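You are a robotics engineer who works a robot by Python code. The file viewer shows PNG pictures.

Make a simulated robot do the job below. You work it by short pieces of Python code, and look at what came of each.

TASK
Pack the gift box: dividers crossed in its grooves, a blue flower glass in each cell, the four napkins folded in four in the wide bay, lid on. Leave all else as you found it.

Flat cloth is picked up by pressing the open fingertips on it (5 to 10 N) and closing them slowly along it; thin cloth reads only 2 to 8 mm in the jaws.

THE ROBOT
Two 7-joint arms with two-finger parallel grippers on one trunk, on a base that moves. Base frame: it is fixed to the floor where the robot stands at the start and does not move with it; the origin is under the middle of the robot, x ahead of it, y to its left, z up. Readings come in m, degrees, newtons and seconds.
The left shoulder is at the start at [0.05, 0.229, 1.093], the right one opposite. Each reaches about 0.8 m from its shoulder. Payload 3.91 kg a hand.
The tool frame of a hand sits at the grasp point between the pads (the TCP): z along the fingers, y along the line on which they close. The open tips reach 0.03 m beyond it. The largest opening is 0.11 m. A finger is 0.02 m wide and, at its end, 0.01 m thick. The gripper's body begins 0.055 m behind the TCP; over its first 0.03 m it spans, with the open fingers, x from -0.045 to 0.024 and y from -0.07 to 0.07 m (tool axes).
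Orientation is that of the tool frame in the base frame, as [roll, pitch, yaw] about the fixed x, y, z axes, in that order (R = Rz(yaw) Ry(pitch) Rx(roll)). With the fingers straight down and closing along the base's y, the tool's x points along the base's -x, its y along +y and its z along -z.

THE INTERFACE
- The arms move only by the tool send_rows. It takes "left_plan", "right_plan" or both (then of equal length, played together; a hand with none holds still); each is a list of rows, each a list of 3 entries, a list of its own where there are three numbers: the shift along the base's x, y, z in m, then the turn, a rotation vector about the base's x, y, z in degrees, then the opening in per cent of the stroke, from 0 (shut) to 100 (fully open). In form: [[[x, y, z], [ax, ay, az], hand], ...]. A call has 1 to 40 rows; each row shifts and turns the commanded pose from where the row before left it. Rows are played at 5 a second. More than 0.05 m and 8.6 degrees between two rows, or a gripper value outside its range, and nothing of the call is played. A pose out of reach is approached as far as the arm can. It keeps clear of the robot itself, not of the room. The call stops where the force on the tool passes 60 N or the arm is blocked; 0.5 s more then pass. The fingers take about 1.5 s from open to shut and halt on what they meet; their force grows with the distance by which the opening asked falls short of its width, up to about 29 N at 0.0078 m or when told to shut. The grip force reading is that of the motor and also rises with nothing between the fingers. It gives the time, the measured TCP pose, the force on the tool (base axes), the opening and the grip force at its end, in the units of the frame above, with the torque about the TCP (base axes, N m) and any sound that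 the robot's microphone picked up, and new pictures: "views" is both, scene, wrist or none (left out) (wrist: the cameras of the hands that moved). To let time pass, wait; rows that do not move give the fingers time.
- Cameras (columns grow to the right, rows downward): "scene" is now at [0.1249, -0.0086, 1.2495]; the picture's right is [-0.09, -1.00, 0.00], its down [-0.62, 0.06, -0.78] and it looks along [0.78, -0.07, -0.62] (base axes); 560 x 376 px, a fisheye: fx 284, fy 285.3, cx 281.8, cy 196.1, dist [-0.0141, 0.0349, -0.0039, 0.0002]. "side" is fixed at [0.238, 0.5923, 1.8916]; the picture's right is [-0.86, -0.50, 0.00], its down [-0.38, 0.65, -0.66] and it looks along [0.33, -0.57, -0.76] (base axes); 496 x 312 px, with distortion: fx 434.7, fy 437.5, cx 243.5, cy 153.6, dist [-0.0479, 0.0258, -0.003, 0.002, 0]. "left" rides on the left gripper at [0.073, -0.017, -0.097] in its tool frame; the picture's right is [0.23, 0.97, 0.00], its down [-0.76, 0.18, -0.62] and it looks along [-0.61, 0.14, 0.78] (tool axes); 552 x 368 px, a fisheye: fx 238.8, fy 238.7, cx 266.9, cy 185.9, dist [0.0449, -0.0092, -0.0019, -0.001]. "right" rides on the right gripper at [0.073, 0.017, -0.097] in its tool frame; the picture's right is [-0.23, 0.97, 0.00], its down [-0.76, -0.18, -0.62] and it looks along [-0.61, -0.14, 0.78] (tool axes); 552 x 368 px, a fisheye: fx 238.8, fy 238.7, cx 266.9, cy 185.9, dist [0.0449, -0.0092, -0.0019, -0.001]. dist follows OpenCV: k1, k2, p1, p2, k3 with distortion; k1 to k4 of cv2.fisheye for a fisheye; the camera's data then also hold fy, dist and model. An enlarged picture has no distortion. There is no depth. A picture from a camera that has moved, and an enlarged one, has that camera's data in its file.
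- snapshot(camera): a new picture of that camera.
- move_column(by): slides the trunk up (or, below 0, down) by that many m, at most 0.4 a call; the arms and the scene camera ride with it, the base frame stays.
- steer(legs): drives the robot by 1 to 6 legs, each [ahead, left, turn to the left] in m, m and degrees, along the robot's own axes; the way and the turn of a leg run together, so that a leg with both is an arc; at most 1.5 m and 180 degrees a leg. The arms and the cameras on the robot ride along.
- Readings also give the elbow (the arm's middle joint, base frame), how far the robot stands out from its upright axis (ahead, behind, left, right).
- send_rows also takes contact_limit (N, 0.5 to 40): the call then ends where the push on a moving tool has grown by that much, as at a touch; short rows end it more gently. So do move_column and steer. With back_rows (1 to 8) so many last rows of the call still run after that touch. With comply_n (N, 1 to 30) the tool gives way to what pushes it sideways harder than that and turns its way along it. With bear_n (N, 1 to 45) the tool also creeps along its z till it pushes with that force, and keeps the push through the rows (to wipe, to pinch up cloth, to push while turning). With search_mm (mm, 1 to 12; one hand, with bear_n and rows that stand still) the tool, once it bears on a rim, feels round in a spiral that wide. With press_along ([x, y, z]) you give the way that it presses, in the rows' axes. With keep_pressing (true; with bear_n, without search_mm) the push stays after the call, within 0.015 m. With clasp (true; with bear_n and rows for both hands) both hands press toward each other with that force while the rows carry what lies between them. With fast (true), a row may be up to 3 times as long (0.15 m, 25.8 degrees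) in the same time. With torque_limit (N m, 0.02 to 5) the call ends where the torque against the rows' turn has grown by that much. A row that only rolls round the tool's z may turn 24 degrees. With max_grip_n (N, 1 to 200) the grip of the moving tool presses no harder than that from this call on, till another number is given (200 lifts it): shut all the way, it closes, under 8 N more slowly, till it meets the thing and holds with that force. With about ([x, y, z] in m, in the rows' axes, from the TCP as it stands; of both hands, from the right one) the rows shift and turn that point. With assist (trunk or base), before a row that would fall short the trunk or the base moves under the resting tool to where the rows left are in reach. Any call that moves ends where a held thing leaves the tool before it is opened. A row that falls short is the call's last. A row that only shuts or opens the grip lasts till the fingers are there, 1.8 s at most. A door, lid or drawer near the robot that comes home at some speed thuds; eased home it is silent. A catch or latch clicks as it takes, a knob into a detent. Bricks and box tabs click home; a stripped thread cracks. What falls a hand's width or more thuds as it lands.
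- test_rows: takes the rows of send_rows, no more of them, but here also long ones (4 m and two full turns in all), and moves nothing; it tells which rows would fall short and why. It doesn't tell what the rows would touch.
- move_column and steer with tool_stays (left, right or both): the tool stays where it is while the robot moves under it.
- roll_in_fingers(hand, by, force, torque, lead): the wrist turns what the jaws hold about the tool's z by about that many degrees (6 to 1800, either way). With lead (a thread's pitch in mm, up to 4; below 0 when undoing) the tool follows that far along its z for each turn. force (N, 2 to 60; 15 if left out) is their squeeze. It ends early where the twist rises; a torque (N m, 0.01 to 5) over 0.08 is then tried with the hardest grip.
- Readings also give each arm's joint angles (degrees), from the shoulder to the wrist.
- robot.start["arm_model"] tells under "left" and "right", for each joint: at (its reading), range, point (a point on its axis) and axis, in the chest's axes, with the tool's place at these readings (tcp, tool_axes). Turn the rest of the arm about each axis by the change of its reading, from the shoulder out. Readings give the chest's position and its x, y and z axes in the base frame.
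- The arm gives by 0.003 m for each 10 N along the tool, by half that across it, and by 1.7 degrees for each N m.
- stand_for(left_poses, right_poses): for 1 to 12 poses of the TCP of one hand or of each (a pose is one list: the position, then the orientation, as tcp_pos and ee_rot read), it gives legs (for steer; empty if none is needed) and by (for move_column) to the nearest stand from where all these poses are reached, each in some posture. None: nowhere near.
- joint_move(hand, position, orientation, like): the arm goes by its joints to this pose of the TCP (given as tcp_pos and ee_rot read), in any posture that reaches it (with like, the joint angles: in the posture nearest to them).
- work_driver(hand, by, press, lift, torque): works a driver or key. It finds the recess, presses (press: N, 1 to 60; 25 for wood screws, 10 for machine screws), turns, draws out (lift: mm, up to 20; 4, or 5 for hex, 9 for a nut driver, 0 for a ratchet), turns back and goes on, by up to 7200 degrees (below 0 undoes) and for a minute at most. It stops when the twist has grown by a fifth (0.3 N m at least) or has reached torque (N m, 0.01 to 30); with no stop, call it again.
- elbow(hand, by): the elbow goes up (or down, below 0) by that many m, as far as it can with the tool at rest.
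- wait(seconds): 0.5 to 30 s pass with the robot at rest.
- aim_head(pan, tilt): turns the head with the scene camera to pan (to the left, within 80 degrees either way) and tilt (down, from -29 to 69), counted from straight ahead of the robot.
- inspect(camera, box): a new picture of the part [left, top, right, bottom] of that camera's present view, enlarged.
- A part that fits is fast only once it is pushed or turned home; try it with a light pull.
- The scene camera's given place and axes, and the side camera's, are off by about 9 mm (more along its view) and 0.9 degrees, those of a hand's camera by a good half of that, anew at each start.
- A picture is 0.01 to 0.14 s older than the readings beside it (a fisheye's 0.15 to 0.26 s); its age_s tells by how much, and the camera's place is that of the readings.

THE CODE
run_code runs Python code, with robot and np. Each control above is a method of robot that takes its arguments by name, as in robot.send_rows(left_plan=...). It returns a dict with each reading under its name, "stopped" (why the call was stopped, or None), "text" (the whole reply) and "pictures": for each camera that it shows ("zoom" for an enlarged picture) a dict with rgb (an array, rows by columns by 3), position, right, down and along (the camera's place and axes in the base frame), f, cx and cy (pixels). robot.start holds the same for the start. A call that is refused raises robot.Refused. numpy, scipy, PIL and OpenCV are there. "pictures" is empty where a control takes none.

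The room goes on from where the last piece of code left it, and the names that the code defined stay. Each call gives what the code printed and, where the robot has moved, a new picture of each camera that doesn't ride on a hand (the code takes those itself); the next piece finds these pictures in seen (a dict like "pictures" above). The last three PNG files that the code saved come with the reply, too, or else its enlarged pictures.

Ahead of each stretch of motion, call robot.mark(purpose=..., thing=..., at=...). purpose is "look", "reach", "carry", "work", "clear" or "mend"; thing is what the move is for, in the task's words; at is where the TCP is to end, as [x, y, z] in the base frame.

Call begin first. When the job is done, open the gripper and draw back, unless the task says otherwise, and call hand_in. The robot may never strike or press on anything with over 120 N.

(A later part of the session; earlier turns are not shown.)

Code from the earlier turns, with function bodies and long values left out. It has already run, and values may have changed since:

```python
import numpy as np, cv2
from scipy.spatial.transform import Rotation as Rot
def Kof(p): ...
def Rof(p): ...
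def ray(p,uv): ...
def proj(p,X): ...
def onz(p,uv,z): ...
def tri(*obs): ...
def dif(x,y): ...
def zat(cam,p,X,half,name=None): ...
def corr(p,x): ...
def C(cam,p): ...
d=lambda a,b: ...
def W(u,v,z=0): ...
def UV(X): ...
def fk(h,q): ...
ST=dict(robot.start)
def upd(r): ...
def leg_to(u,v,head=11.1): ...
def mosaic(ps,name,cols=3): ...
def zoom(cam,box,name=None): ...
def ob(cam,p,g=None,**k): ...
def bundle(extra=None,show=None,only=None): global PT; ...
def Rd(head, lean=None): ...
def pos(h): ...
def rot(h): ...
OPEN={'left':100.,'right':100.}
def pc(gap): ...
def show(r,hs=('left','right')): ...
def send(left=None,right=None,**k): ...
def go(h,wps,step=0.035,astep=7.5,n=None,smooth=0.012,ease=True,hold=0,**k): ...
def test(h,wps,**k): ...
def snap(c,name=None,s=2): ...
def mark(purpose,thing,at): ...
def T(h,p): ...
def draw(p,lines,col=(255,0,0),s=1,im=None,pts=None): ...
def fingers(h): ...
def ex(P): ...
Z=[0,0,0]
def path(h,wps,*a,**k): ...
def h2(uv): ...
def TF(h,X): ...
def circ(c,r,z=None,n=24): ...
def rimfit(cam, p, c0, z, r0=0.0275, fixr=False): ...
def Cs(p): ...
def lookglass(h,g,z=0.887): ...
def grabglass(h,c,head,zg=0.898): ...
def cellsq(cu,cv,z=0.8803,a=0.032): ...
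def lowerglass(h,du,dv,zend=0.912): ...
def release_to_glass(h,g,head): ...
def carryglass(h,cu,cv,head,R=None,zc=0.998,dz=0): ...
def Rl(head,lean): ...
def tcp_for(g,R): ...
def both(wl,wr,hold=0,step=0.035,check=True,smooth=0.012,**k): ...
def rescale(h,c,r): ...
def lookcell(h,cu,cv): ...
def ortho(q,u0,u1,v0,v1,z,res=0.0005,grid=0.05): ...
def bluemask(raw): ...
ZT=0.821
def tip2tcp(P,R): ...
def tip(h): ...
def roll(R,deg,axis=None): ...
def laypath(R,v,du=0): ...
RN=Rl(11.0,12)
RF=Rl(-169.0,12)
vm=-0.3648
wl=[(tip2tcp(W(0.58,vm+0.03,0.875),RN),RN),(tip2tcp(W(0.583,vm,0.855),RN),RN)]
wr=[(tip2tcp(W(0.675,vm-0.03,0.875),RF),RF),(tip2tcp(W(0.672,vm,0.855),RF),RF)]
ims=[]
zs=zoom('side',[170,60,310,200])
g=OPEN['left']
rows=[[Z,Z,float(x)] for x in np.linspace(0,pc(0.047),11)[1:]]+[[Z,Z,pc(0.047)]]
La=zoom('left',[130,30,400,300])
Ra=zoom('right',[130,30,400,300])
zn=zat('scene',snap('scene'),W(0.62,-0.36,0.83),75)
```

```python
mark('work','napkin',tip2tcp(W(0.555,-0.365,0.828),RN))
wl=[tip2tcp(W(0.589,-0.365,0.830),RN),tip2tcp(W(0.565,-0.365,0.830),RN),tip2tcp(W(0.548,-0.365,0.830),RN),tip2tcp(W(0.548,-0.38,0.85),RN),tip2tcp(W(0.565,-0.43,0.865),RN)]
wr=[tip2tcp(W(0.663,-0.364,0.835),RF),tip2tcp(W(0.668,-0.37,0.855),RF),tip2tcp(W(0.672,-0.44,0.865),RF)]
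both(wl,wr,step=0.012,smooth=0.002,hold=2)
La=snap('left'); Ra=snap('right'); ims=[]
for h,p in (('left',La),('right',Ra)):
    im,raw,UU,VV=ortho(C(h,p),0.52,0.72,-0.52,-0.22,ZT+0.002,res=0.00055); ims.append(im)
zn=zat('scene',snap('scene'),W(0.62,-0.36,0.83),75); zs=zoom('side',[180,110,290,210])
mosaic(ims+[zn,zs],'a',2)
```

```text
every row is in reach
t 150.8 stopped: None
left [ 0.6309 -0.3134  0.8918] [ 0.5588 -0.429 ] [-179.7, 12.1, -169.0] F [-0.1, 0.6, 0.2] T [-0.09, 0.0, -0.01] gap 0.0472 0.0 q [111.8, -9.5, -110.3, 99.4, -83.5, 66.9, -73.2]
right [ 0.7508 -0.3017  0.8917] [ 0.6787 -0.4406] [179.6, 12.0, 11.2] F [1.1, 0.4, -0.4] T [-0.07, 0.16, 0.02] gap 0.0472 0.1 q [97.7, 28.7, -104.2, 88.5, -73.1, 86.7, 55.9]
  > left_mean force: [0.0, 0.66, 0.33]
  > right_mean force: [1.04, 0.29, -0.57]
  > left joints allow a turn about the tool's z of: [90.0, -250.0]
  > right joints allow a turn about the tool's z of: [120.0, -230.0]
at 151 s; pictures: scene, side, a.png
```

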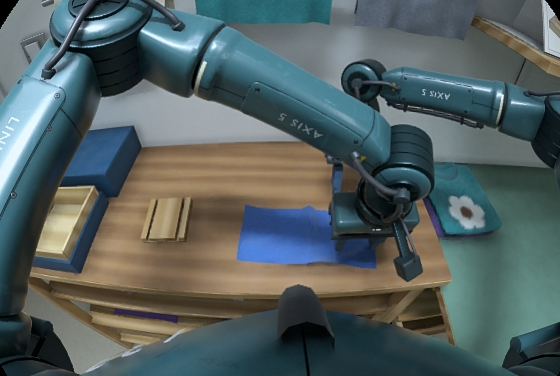

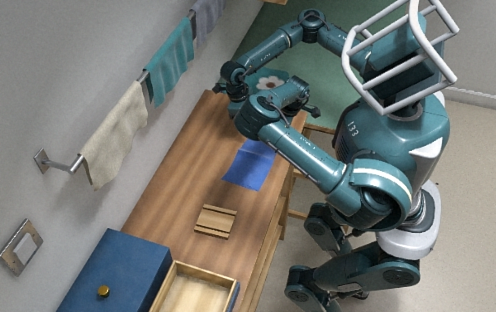

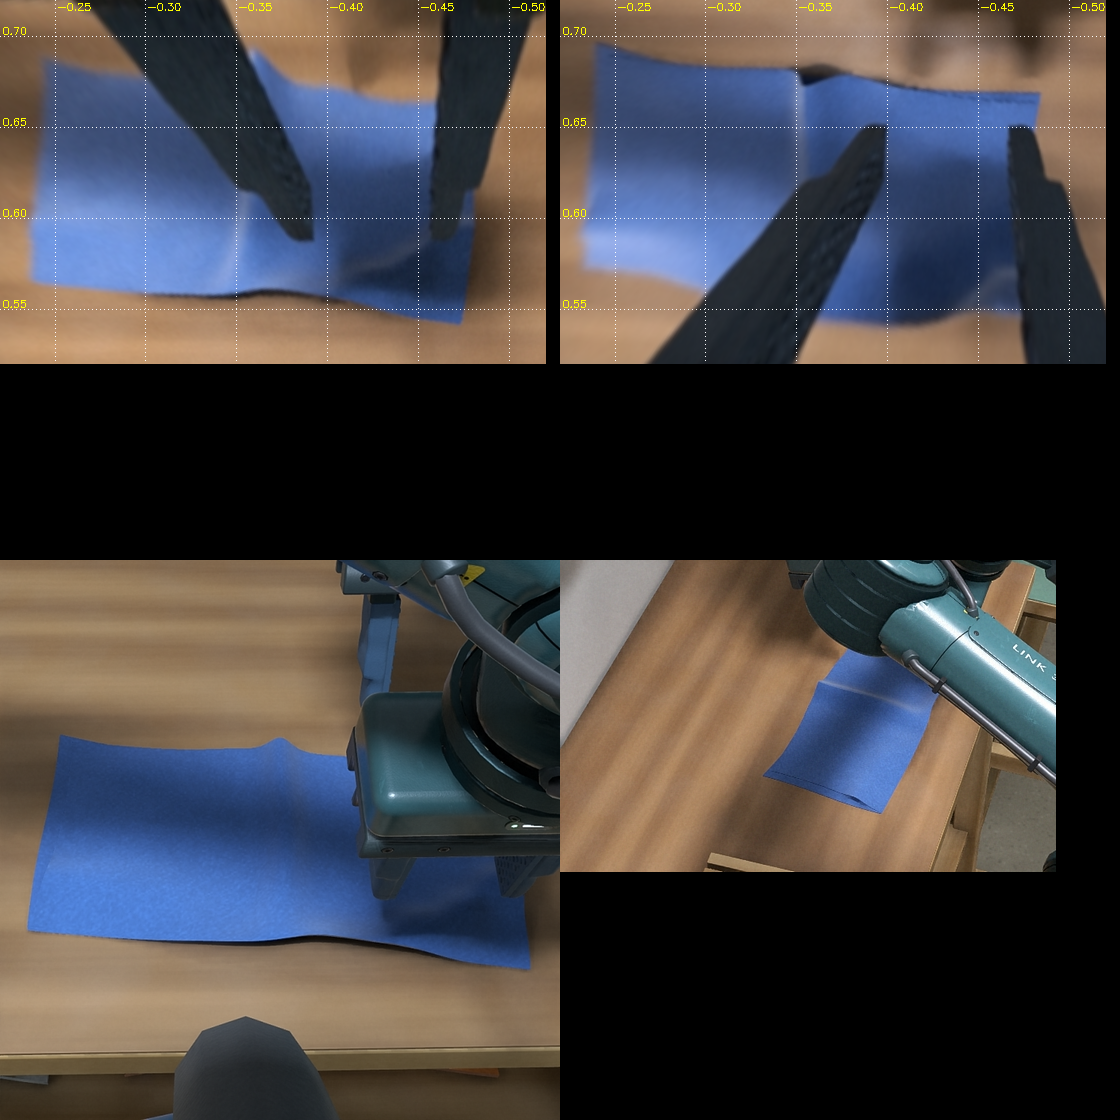

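```python
za=zat('left',La,W(0.58,-0.475,0.823),60); zb=zat('right',Ra,W(0.65,-0.48,0.823),60); zc=zat('scene',snap('scene'),W(0.62,-0.25,0.823),40); zd=zat('right',Ra,W(0.66,-0.34,0.823),80)
mosaic([za,zb,zc,zd],'a',2)
```

```text
at 151 s; pictures: a.png
```

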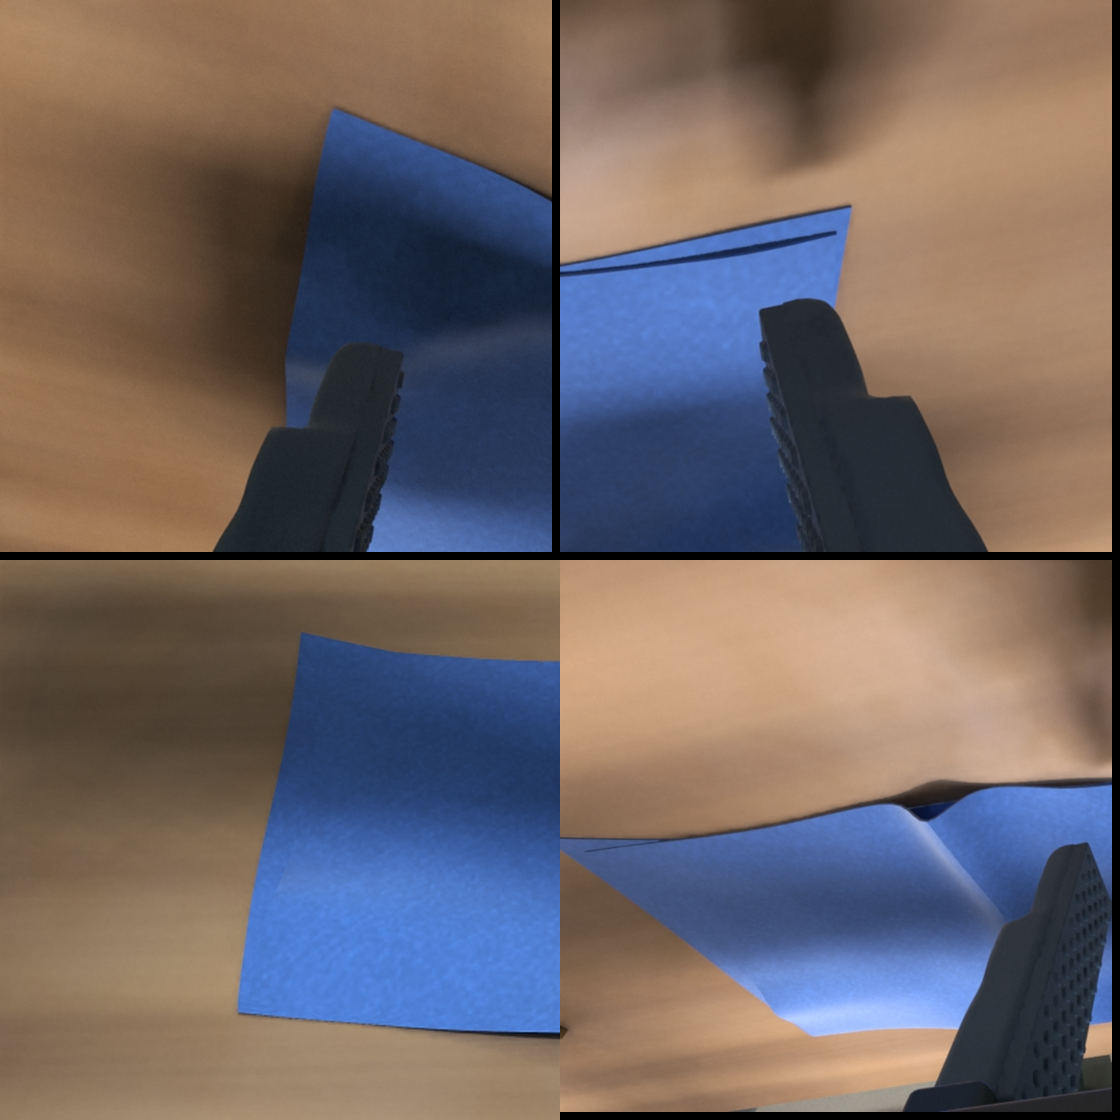

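```python
hd=6.4; ax=np.array([np.cos(np.radians(hd)),np.sin(np.radians(hd)),0]); ay=np.array([-ax[1],ax[0],0])
rl=Rot.from_rotvec(np.radians(3)*ax); RN2=rl*Rl(hd,12); RF2=rl*Rl(hd-180,12)
print(UV(onz(C('left',za),[(333,108),(286,360)],0.822)),UV(onz(C('right',zb),[(291,206),(276,233),(276,305)],0.822)))
EN=W(0.563,-0.4748); EF=W(0.645,-0.4805)
mark('reach','napkin',tip2tcp(EN+ay*0.009+[0,0,0.825],RN2))
g=pc(0.034)
both([(tip2tcp(EN+ay*0.009+[0,0,0.845],RN2),RN2,g),tip2tcp(EN+ay*0.009+[0,0,0.829],RN2)],[(tip2tcp(EF+ay*0.009+[0,0,0.845],RF2),RF2,g),tip2tcp(EF+ay*0.009+[0,0,0.830],RF2)],step=0.015,smooth=0.004)
T0={h:(np.array(ST[h+'_force']),np.array(ST[h+'_ft_torque'])) for h in('left','right')}
r=send(left=[[Z,Z,g]]*7,right=[[Z,Z,g]]*7,bear_n=7)
for h in T0: print(h,np.array(ST[h+'_force'])-T0[h][0],(np.array(ST[h+'_ft_torque'])-T0[h][1])@ax,tip(h))
za=zoom('left',[190,70,340,220]); zb=zoom('right',[190,70,340,220]); mosaic([za,zb],'a',2)
```

```text
[[ 0.5423 -0.4731  0.822 ]
 [ 0.5981 -0.4803  0.822 ]] [[ 0.6678 -0.4848  0.822 ]
 [ 0.663  -0.482   0.822 ]
 [ 0.6468 -0.4816  0.822 ]]
every row is in reach
t 152.6 stopped: None
left [ 0.6374 -0.3507  0.8583] [ 0.558  -0.4669] [176.8, 11.9, -173.9] F [-0.1, 0.5, 0.3] T [-0.06, 0.01, -0.02] gap 0.0332 0.0 q [106.9, -18.6, -112.6, 88.4, -83.7, 68.3, -79.2]
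right [ 0.73   -0.3389  0.859 ] [ 0.6511 -0.4731] [-176.9, 11.8, 7.2] F [0.8, 0.6, -0.7] T [-0.07, 0.12, 0.04] gap 0.0332 0.0 q [94.7, 38.5, -105.5, 97.8, -75.9, 80.2, 59.5]
  > left joints allow a turn about the tool's z of: [90.0, -160.0]
  > right joints allow a turn about the tool's z of: [130.0, -230.0]
t 154.2 stopped: None
left [ 0.6381 -0.3505  0.852 ] [ 0.5587 -0.4668] [177.1, 11.9, -173.9] F [-2.1, 2.0, 8.7] T [-0.2, 0.1, -0.06] gap 0.0329 0.1 q [106.0, -18.7, -113.3, 88.1, -84.4, 67.6, -79.2]
right [ 0.7287 -0.3389  0.8532] [ 0.6498 -0.4729] [-177.2, 11.5, 7.1] F [2.8, 0.2, 5.1] T [-0.19, 0.08, 0.05] gap 0.0333 0.5 q [94.1, 38.4, -105.8, 98.1, -76.9, 79.5, 59.9]
  > left_mean force: [-0.97, 1.13, 4.34]
  > right_mean force: [1.7, -0.01, 4.46]
  > left joints allow a turn about the tool's z of: [90.0, -250.0]
  > right joints allow a turn about the tool's z of: [130.0, -230.0]
left [-2.   1.5  8.4] -0.1290953047839142 [ 0.565  -0.4658  0.8227]
right [ 2.  -0.4  5.8] -0.12371090758752457 [ 0.644  -0.471   0.8238]
at 154 s; pictures: scene, side, a.png
```

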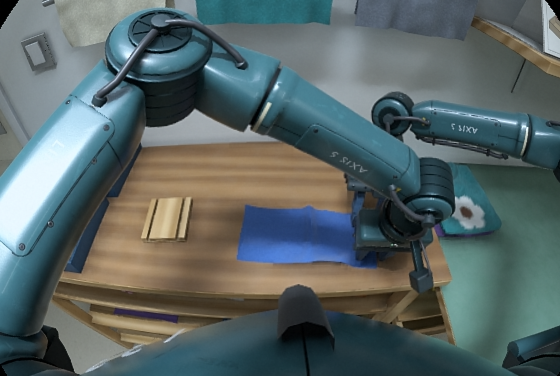

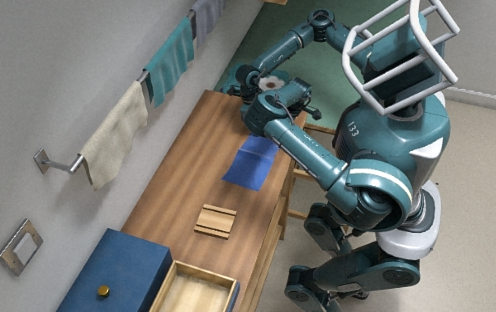

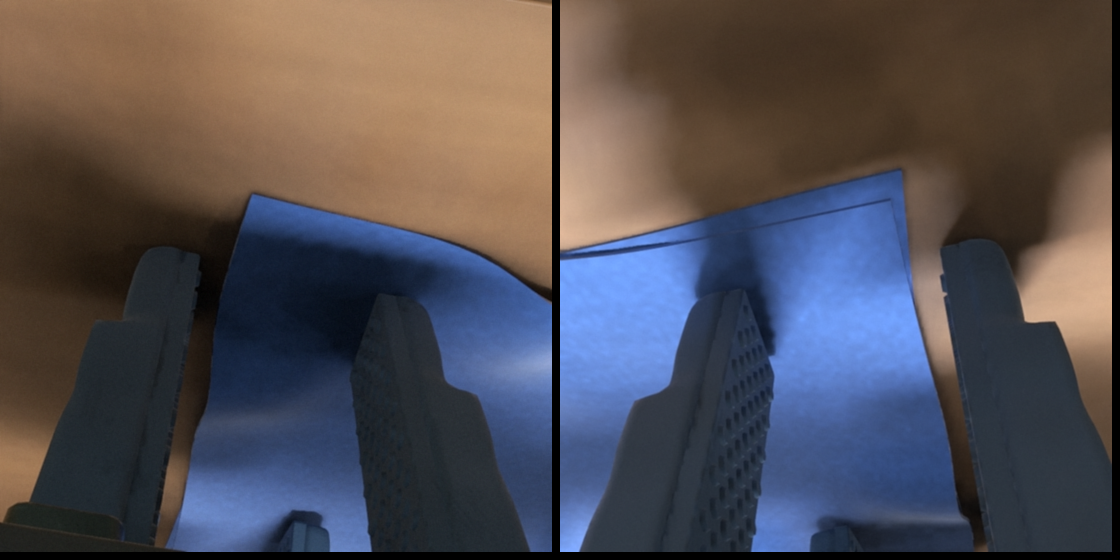

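```python
def share():
    for h in T0:
        F=np.array(ST[h+'_force'])-T0[h][0]; Tq=np.array(ST[h+'_ft_torque'])-T0[h][1]
        Tt=Tq-np.cross(rot(h).apply([0,0,0.03]),F); print(h,F,'load offset along v',round(Tt@ax/F[2],4),tip(h))
mark('work','napkin',pos('left'))
rv=[float(x) for x in -1.3*ax]; sh=[float(x) for x in ay*0.0007]
rows=[[sh,rv,g]]+[[Z,Z,g]]*3
r=send(left=rows,right=rows,bear_n=7); share()
```

```text
t 155.2 stopped: None
left [ 0.6385 -0.35    0.852 ] [ 0.5592 -0.4664] [178.2, 11.8, -173.6] F [-1.0, 0.5, 4.6] T [0.01, 0.07, 0.01] gap 0.0333 0.1 q [106.0, -18.0, -113.3, 88.9, -84.9, 66.7, -78.7]
right [ 0.7287 -0.3384  0.853 ] [ 0.6499 -0.4724] [-177.8, 11.7, 6.9] F [1.8, -0.8, 7.8] T [0.07, 0.1, 0.02] gap 0.0331 0.1 q [94.2, 37.9, -105.9, 97.7, -76.9, 80.0, 60.3]
  > left_mean force: [-1.31, 0.69, 7.04]
  > right_mean force: [1.96, -0.4, 6.33]
  > left joints allow a turn about the tool's z of: [90.0, -230.0]
  > right joints allow a turn about the tool's z of: [110.0, -230.0]
left [-0.9  0.   4.3] load offset along v 0.0161 [ 0.5654 -0.4659  0.8226]
right [ 1.  -1.4  8.5] load offset along v 0.0202 [ 0.6439 -0.4708  0.8236]
at 155 s; pictures: scene, side
```

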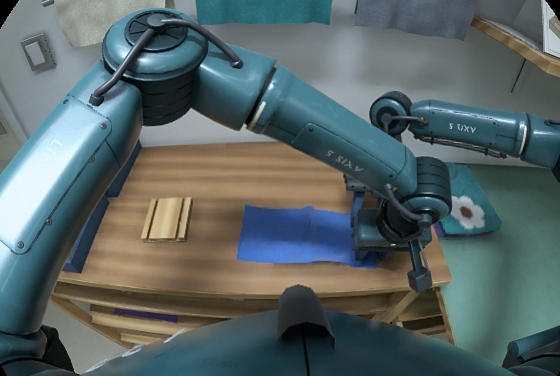

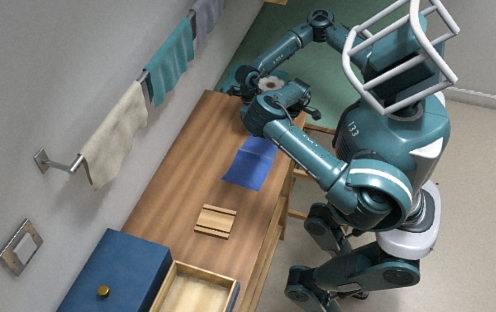

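```python
gaps=np.linspace(0.033,0,11); rolls=np.minimum(np.degrees(0.0016/(gaps+0.007)),5.5); cur=1.7; rows=[]; pg=0.033
for gp,ro in zip(gaps,rolls):
    dth=ro-cur; cur=ro; sh=ay*((pg-max(gp,0.003))/2-0.03*np.radians(dth)); pg=max(gp,0.003)
    rows.append([[float(x) for x in sh],[float(x) for x in dth*ax],pc(gp)])
rows+=[[Z,Z,0]]*2
r=send(left=rows,right=rows,bear_n=7); share()
za=zoom('left',[190,70,340,220]); zb=zoom('right',[190,70,340,220]); zn=zat('scene',snap('scene'),W(0.62,-0.38,0.83),75); mosaic([za,zb,zn],'a',3)
```

```text
t 158.0 stopped: None
left [ 0.6389 -0.3376  0.8522] [ 0.562  -0.4543] [174.2, 12.2, -174.3] F [2.2, -0.6, 7.5] T [-0.04, -0.01, -0.02] gap 0.0021 19.1 q [106.6, -18.3, -114.0, 88.7, -83.8, 69.5, -79.7]
right [ 0.7261 -0.3255  0.8538] [ 0.6499 -0.4592] [-174.2, 12.1, 7.4] F [-2.3, -1.3, 8.3] T [-0.03, 0.25, 0.04] gap 0.002 29.0 q [92.9, 37.8, -104.4, 97.5, -75.6, 78.1, 59.7]
  > left_mean force: [2.03, -0.63, 8.24]
  > right_mean force: [-1.89, -1.99, 6.92]
  > left joints allow a turn about the tool's z of: [90.0, -200.0]
  > right joints allow a turn about the tool's z of: [130.0, -230.0]
left [ 2.3 -1.1  7.2] load offset along v 0.005 [ 0.5685 -0.4519  0.823 ]
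right [-3.1 -1.9  9. ] load offset along v 0.0081 [ 0.6438 -0.4558  0.8246]
at 158 s; pictures: scene, side, a.png
```

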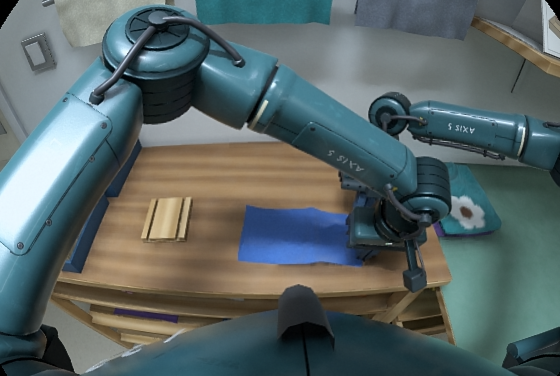

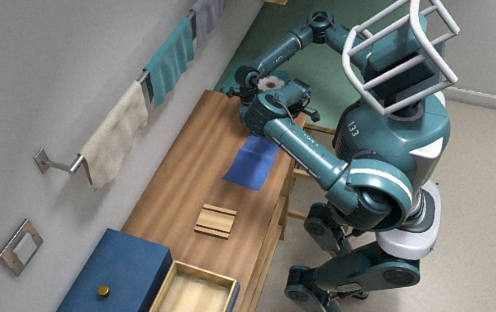

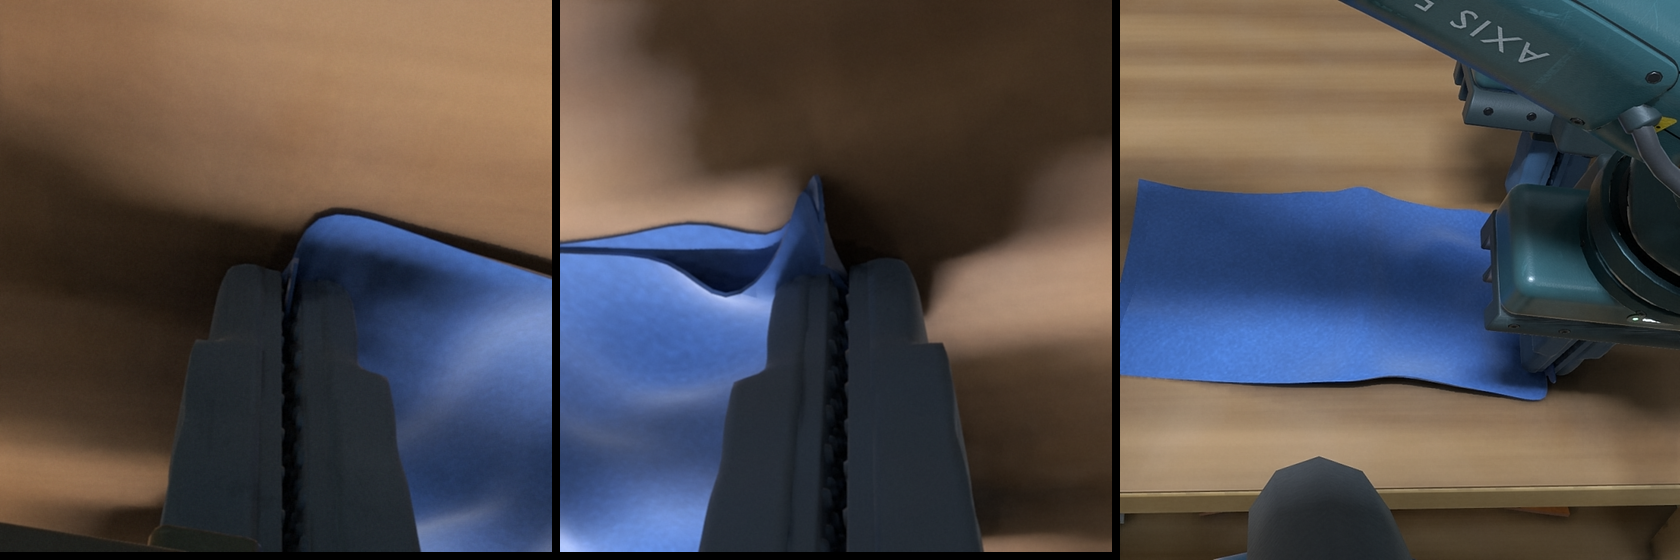

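```python
RN=Rl(11.3,12); RF=Rl(191.3,12); UN,UF=0.572,0.649
def pair(seq,dh=0):
    return [(tip2tcp(W(UN+du,v,z),RN),RN,0) for du,v,z in seq],[(tip2tcp(W(UF+du,v,z+0.001),RF),RF,0) for du,v,z in seq]
mark('carry','napkin',tip2tcp(W(UN,0.13,0.84),RN))
wl,wr=pair([(0,-0.41,0.905)])
both([pos('left')+[0,0,0.012]]+wl,[pos('right')+[0,0,0.012]]+wr,step=0.014,hold=2,smooth=0.005)
za=snap('left'); zb=snap('right'); zn=zat('scene',snap('scene'),W(0.62,-0.36,0.85),75); zs=zoom('side',[180,100,290,210]); mosaic([za,zb,zn,zs],'a',2)
```

```text
every row is in reach
t 160.4 stopped: None
left [ 0.633  -0.2921  0.9311] [ 0.5649 -0.4085] [-180.0, 11.6, -169.0] F [0.9, 0.7, -0.1] T [-0.05, -0.04, -0.01] gap 0.002 18.8 q [114.7, -3.8, -106.4, 102.3, -80.2, 70.9, -76.6]
right [ 0.722  -0.2757  0.9313] [ 0.6554 -0.4095] [-179.9, 12.1, 11.5] F [0.1, 0.0, -0.9] T [-0.06, 0.2, 0.02] gap 0.0019 29.3 q [100.5, 26.9, -100.3, 92.6, -70.0, 89.7, 62.4]
  > left_mean force: [1.06, 0.59, -0.13]
  > right_mean force: [-0.15, 0.14, -0.75]
  > left joints allow a turn about the tool's z of: [90.0, -270.0]
  > right joints allow a turn about the tool's z of: [130.0, -230.0]
at 160 s; pictures: scene, side, a.png
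```

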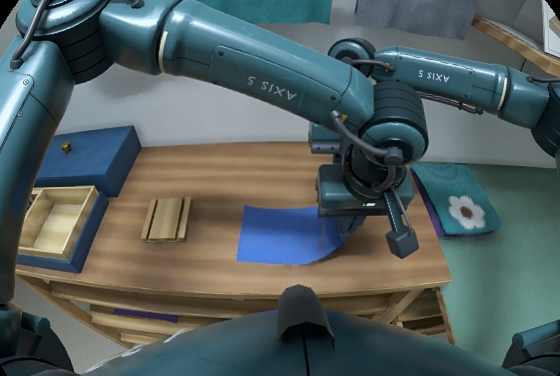

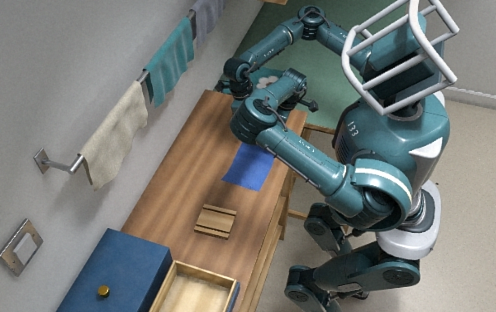

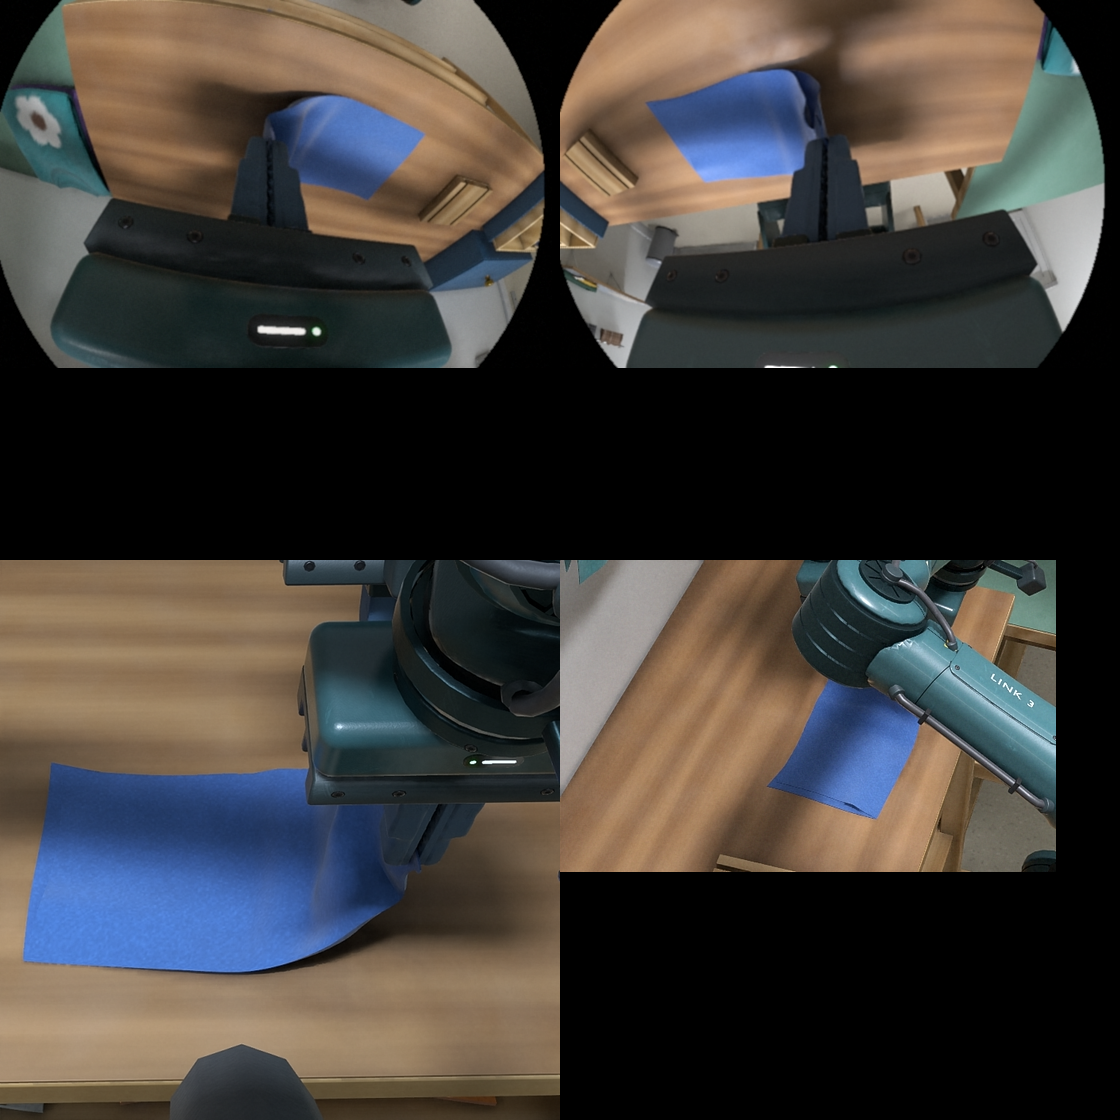

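```python
UN,UF=0.572,0.648
wl,wr=pair([(0,-0.39,0.98),(0,-0.39,1.06),(0,-0.41,1.118)])
both(wl,wr,step=0.022,hold=3)
print(ST['left_elbow'],ST['right_elbow'],ST['chest position'])
za=snap('left'); zb=snap('right'); zn=snap('scene'); zs=zoom('side',[170,20,400,220]); mosaic([za,zb,zn,zs],'a',2)
```

```text
every row is in reach
t 163.7 stopped: None
left [ 0.6337 -0.2939  1.1473] [ 0.5653 -0.4104] [179.9, 12.3, -169.0] F [1.0, 0.8, 0.0] T [-0.05, -0.01, -0.01] gap 0.002 19.3 q [131.1, -1.1, -88.2, 84.8, -61.4, 93.8, -91.9]
right [ 0.7211 -0.2765  1.1484] [ 0.6544 -0.4102] [179.9, 11.8, 11.4] F [0.0, 0.1, -1.0] T [-0.07, 0.18, 0.02] gap 0.0019 28.7 q [125.5, 20.5, -100.0, 75.0, -48.7, 108.4, 56.1]
  > left_mean force: [0.83, 0.86, 0.11]
  > right_mean force: [0.03, 0.13, -0.86]
  > left joints allow a turn about the tool's z of: [80.0, -220.0]
  > right joints allow a turn about the tool's z of: [140.0, -230.0]
[0.517, -0.0128, 1.299] [0.6202, -0.5251, 1.265] [0.2742, -0.2624, 1.0948]
at 164 s; pictures: scene, side, a.png
```

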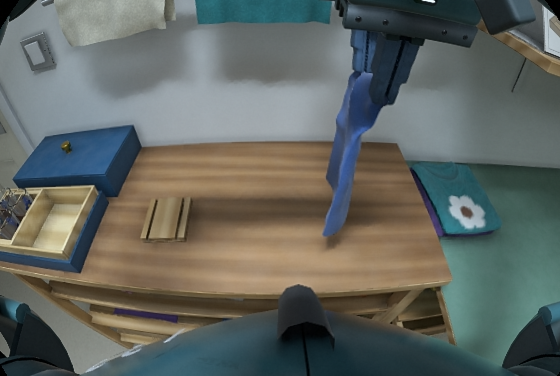

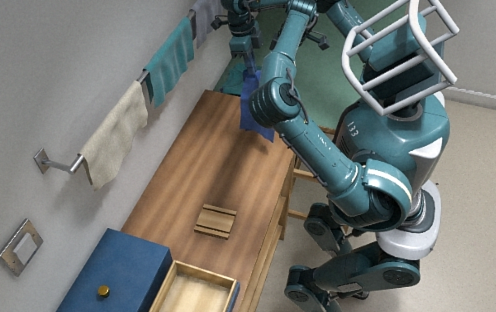

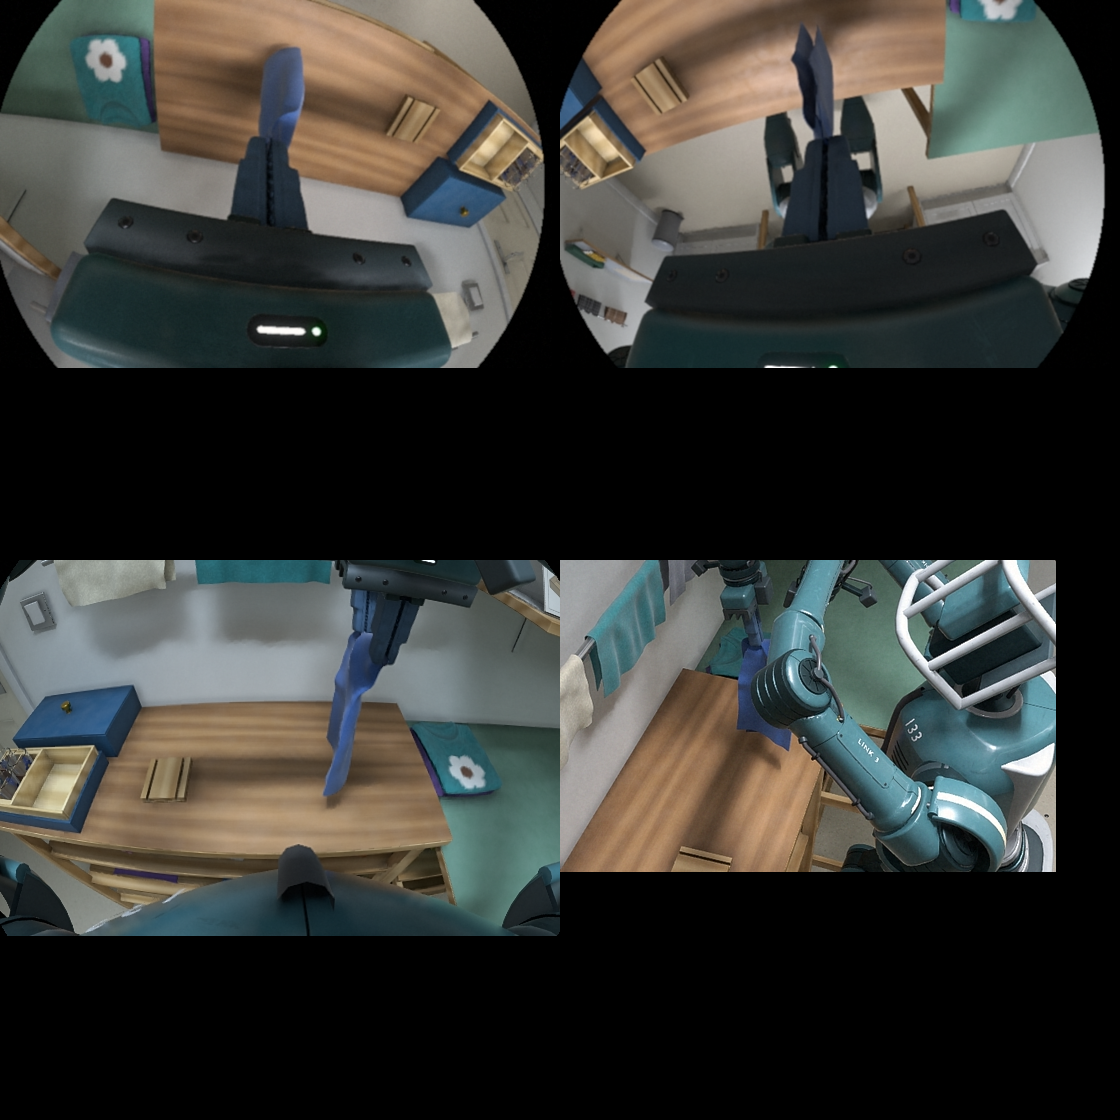

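```python
leg=leg_to(0.21,0.20,10.6); print(leg)
r=upd(robot.steer(legs=[leg])); show(r); print(ST['robot x, y, heading'])
r=upd(robot.wait(seconds=0.6)); print(tip('left'),tip('right'))
def bay(z): return np.array([W(0.5335,0.091,z),W(0.5335,0.247,z),W(0.69,0.247,z),W(0.69,0.091,z),W(0.5335,0.091,z)])
S14=snap('scene'); La=snap('left'); Ra=snap('right')
zn=zat('scene',S14,W(0.61,0.15,0.90),85); za=zat('left',La,W(0.61,0.15,0.88),75); zb=zat('right',Ra,W(0.61,0.15,0.88),75)
mosaic([draw(C('scene',zn),[bay(0.883)]),draw(C('left',za),[bay(0.883)]),draw(C('right',zb),[bay(0.883)])],'a',3)
```

```text
[-0.014641129231163418, 0.5100188719746241, 0.5]
t 170.2 stopped: None
left [0.5272 0.2144 1.147 ] [0.5586 0.1089] [179.9, 12.2, -168.5] F [1.0, 0.7, 0.0] T [-0.05, 0.02, -0.01] gap 0.002 18.9 q [131.1, -1.1, -88.2, 84.8, -61.4, 93.8, -91.9]
right [0.6137 0.2321 1.1484] [0.6469 0.1096] [179.9, 11.9, 11.9] F [0.3, 0.1, -0.9] T [-0.05, 0.17, 0.01] gap 0.0019 28.8 q [125.5, 20.7, -99.9, 75.2, -48.7, 108.3, 56.1]
[0.1676, 0.2427, 10.8]
[0.5648 0.1091 1.1178] [0.6406 0.1096 1.1191]
at 171 s; pictures: scene, side, a.png
```

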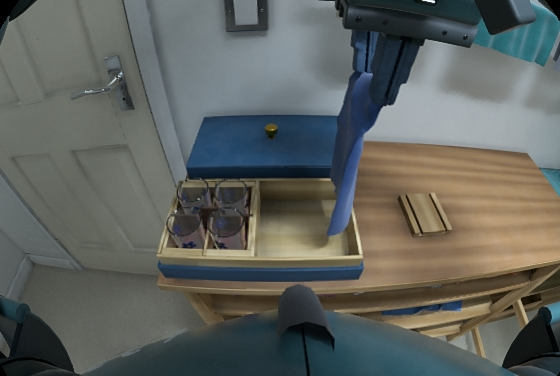

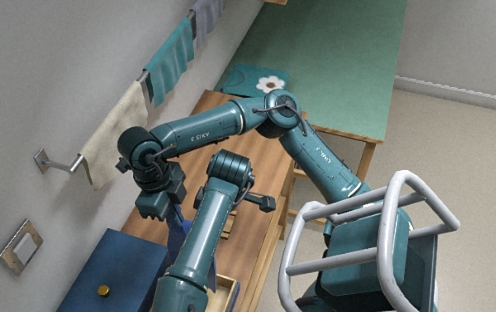

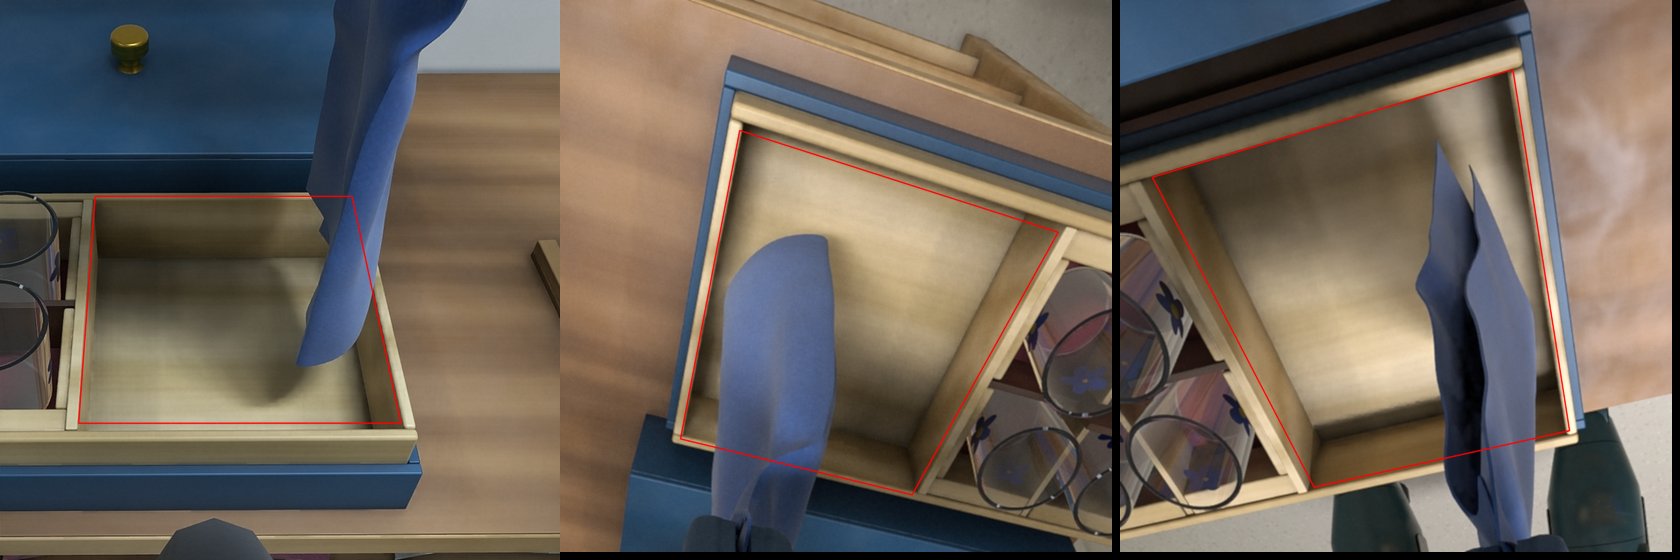

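```python
X,e=tri((C('scene',zn),(297,363)),(C('left',za),(266,237))); print('near',UV(X),e)
for uv in [(318,141),(352,166)]:
    for zz in (0.885,0.895): print(uv,UV(onz(C('right',zb),uv,zz)), proj(C('scene',zn),onz(C('right',zb),uv,zz)))
print('floor', [UV(onz(C('scene',zn),(97,257),zz)) for zz in (0.826,0.83)])
```

```text
near [0.5593 0.1398 0.896 ] [0.0, 0.0]
(318, 141) [0.6754 0.1256 0.885 ] [297.5406 210.7095]
(318, 141) [0.6772 0.1248 0.895 ] [300.6123 196.5502]
(352, 166) [0.6642 0.1141 0.885 ] [319.3807 224.3094]
(352, 166) [0.6664 0.1136 0.895 ] [322.1201 209.7067]
floor [array([0.6908, 0.2487, 0.826 ]), array([0.6873, 0.2483, 0.83  ])]
at 171 s; pictures: none, as the robot has not moved
```

```python
UN,UF=0.563,0.639
mark('work','napkin',tip2tcp(W(UN,0.134,0.84),RN))
wl,wr=pair([(0,0.100,1.085),(0,0.100,1.062),(0,0.116,1.044),(0,0.165,0.998)])
both(wl,wr,step=0.012,hold=2,smooth=0.004)
def look3(X,half=75):
    S=snap('scene'); La=snap('left'); Ra=snap('right')
    zn=zat('scene',S,X,half); za=zat('left',La,X,half+15); zb=zat('right',Ra,X,half+15)
    mosaic([zn,za,zb],'a',3); return zn,za,zb
zn,za,zb=look3(W(0.61,0.16,0.87))
```

```text
every row is in reach
t 174.5 stopped: None
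left [0.5146 0.2689 1.0273] [0.5567 0.1648] [180.0, 12.2, -168.5] F [0.7, 0.4, 0.1] T [-0.02, 0.03, -0.01] gap 0.002 18.9 q [122.9, 9.0, -97.4, 108.5, -71.6, 80.2, -82.6]
right [0.6014 0.286  1.0285] [0.6452 0.1649] [179.9, 11.9, 11.4] F [0.6, 0.3, -0.7] T [-0.06, 0.17, 0.02] gap 0.0019 28.9 q [115.1, 16.5, -103.1, 83.9, -55.0, 92.9, 63.4]
  > left_mean force: [0.78, 0.44, 0.09]
  > right_mean force: [0.67, 0.37, -0.61]
  > left joints allow a turn about the tool's z of: [90.0, -270.0]
  > right joints allow a turn about the tool's z of: [130.0, -240.0]
at 175 s; pictures: scene, side, a.png
```

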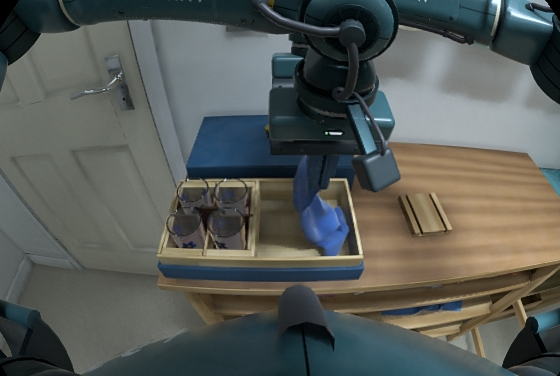

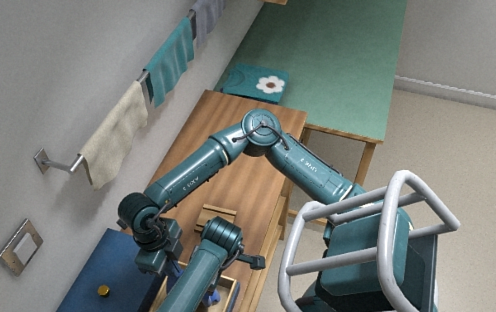

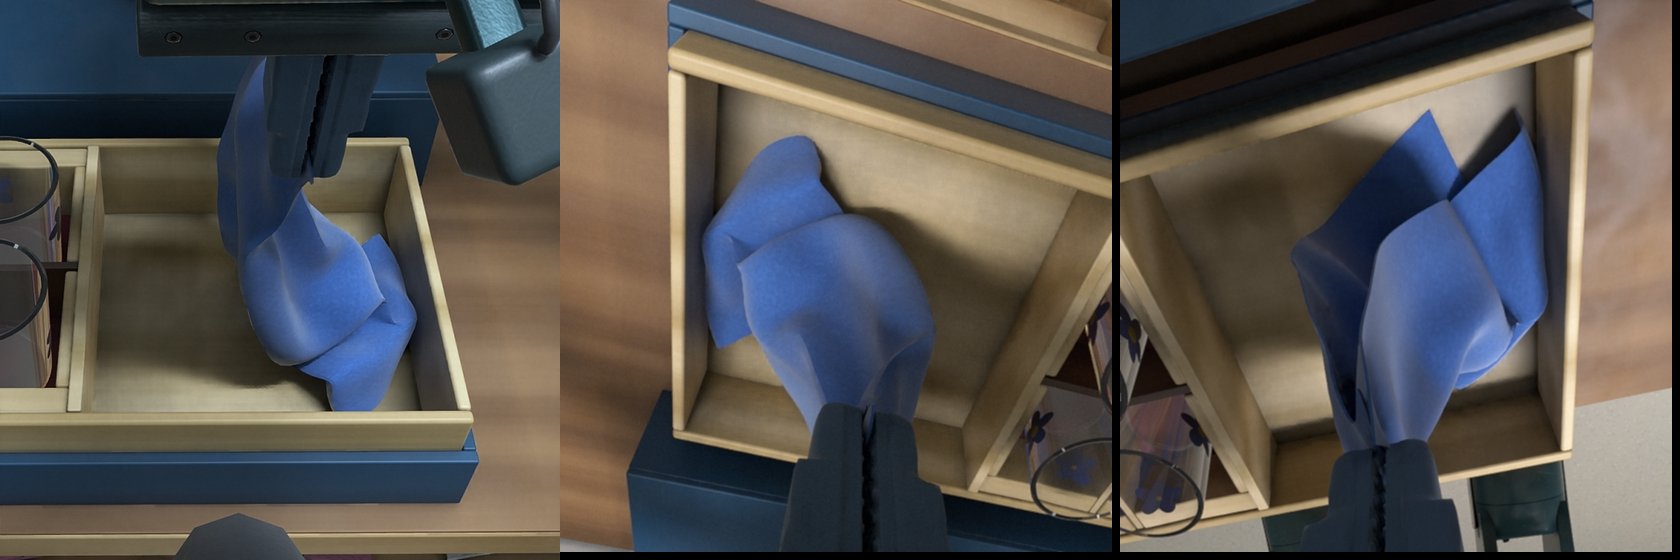

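```python
mark('mend','napkin',tip2tcp(W(UN,0.22,0.97),RN))
UN,UF=0.566,0.642
wl,wr=pair([(0,0.14,1.06),(0,0.11,1.118),(0,0.04,1.118),(0,0.03,1.09),(0,0.04,1.055),(0,0.10,1.025),(0,0.16,0.99),(0,0.205,0.965)])
both(wl,wr,step=0.018,hold=2,smooth=0.006)
zn,za,zb=look3(W(0.61,0.13,0.89))
```

```text
every row is in reach
t 181.3 stopped: None
left [0.5101 0.3096 0.9946] [0.5602 0.2056] [-180.0, 11.7, -169.0] F [0.9, 0.5, -0.1] T [-0.04, 0.02, -0.01] gap 0.002 18.6 q [121.5, 15.9, -102.2, 116.3, -75.4, 76.2, -83.1]
right [0.5966 0.3265 0.9946] [0.6483 0.2055] [-179.9, 12.0, 11.2] F [0.3, 0.0, -1.1] T [-0.04, 0.15, 0.01] gap 0.0019 28.7 q [114.8, 8.8, -109.0, 79.7, -52.0, 86.3, 62.8]
  > left_mean force: [0.53, 0.69, -0.27]
  > right_mean force: [0.55, 0.34, -1.19]
  > left joints allow a turn about the tool's z of: [90.0, -290.0]
  > right joints allow a turn about the tool's z of: [130.0, -240.0]
at 181 s; pictures: scene, side, a.png
```

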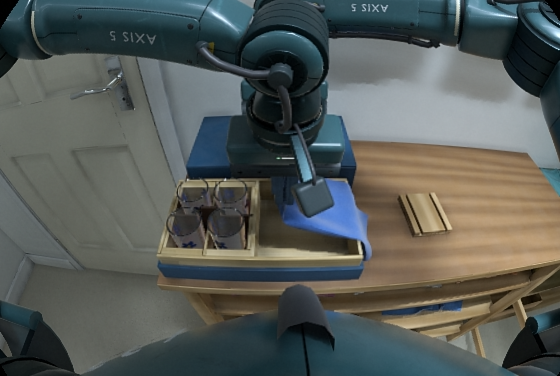

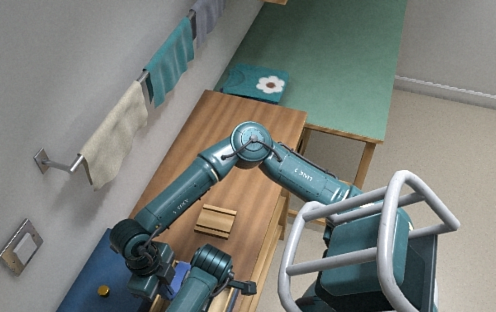

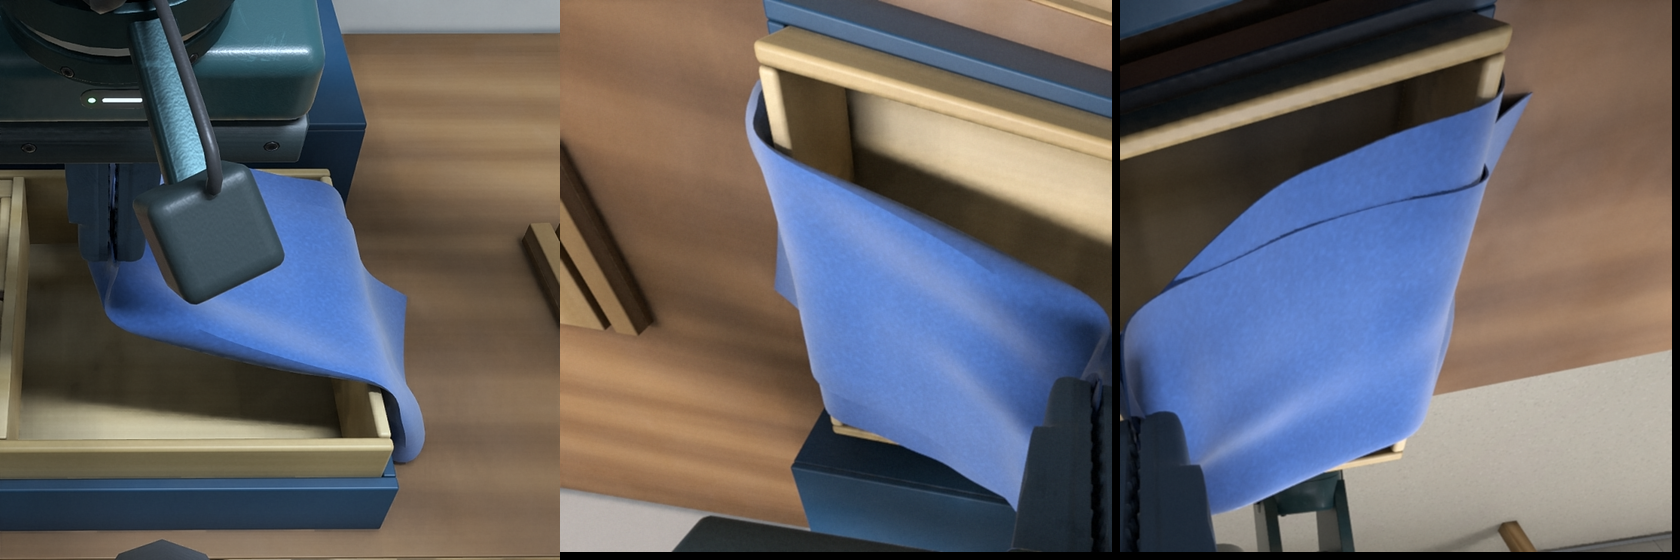

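```python
mark('work','napkin',tip2tcp(W(UN,0.26,0.94),RN))
UN,UF=0.569,0.645
wl,wr=pair([(0,0.24,0.947),(0,0.255,0.938)])
both(wl,wr,step=0.012,hold=2,smooth=0.004)
zn,za,zb=look3(W(0.61,0.14,0.88))
```

```text
every row is in reach
t 183.0 stopped: None
left [0.503  0.3579 0.9673] [0.5625 0.2544] [180.0, 12.2, -168.5] F [0.7, 0.4, 0.1] T [-0.02, 0.02, 0.0] gap 0.002 18.8 q [120.4, 24.4, -107.1, 124.1, -81.1, 73.4, -83.2]
right [0.59   0.3753 0.9687] [0.6512 0.2547] [-179.9, 12.0, 11.2] F [0.6, -0.2, -1.0] T [0.01, 0.18, 0.01] gap 0.0019 29.2 q [110.9, 0.1, -109.2, 71.9, -52.8, 84.8, 63.8]
  > left_mean force: [0.82, 0.52, 0.2]
  > right_mean force: [0.59, 0.2, -1.02]
  > left joints allow a turn about the tool's z of: [90.0, -300.0]
  > right joints allow a turn about the tool's z of: [130.0, -240.0]
at 183 s; pictures: scene, side, a.png
```

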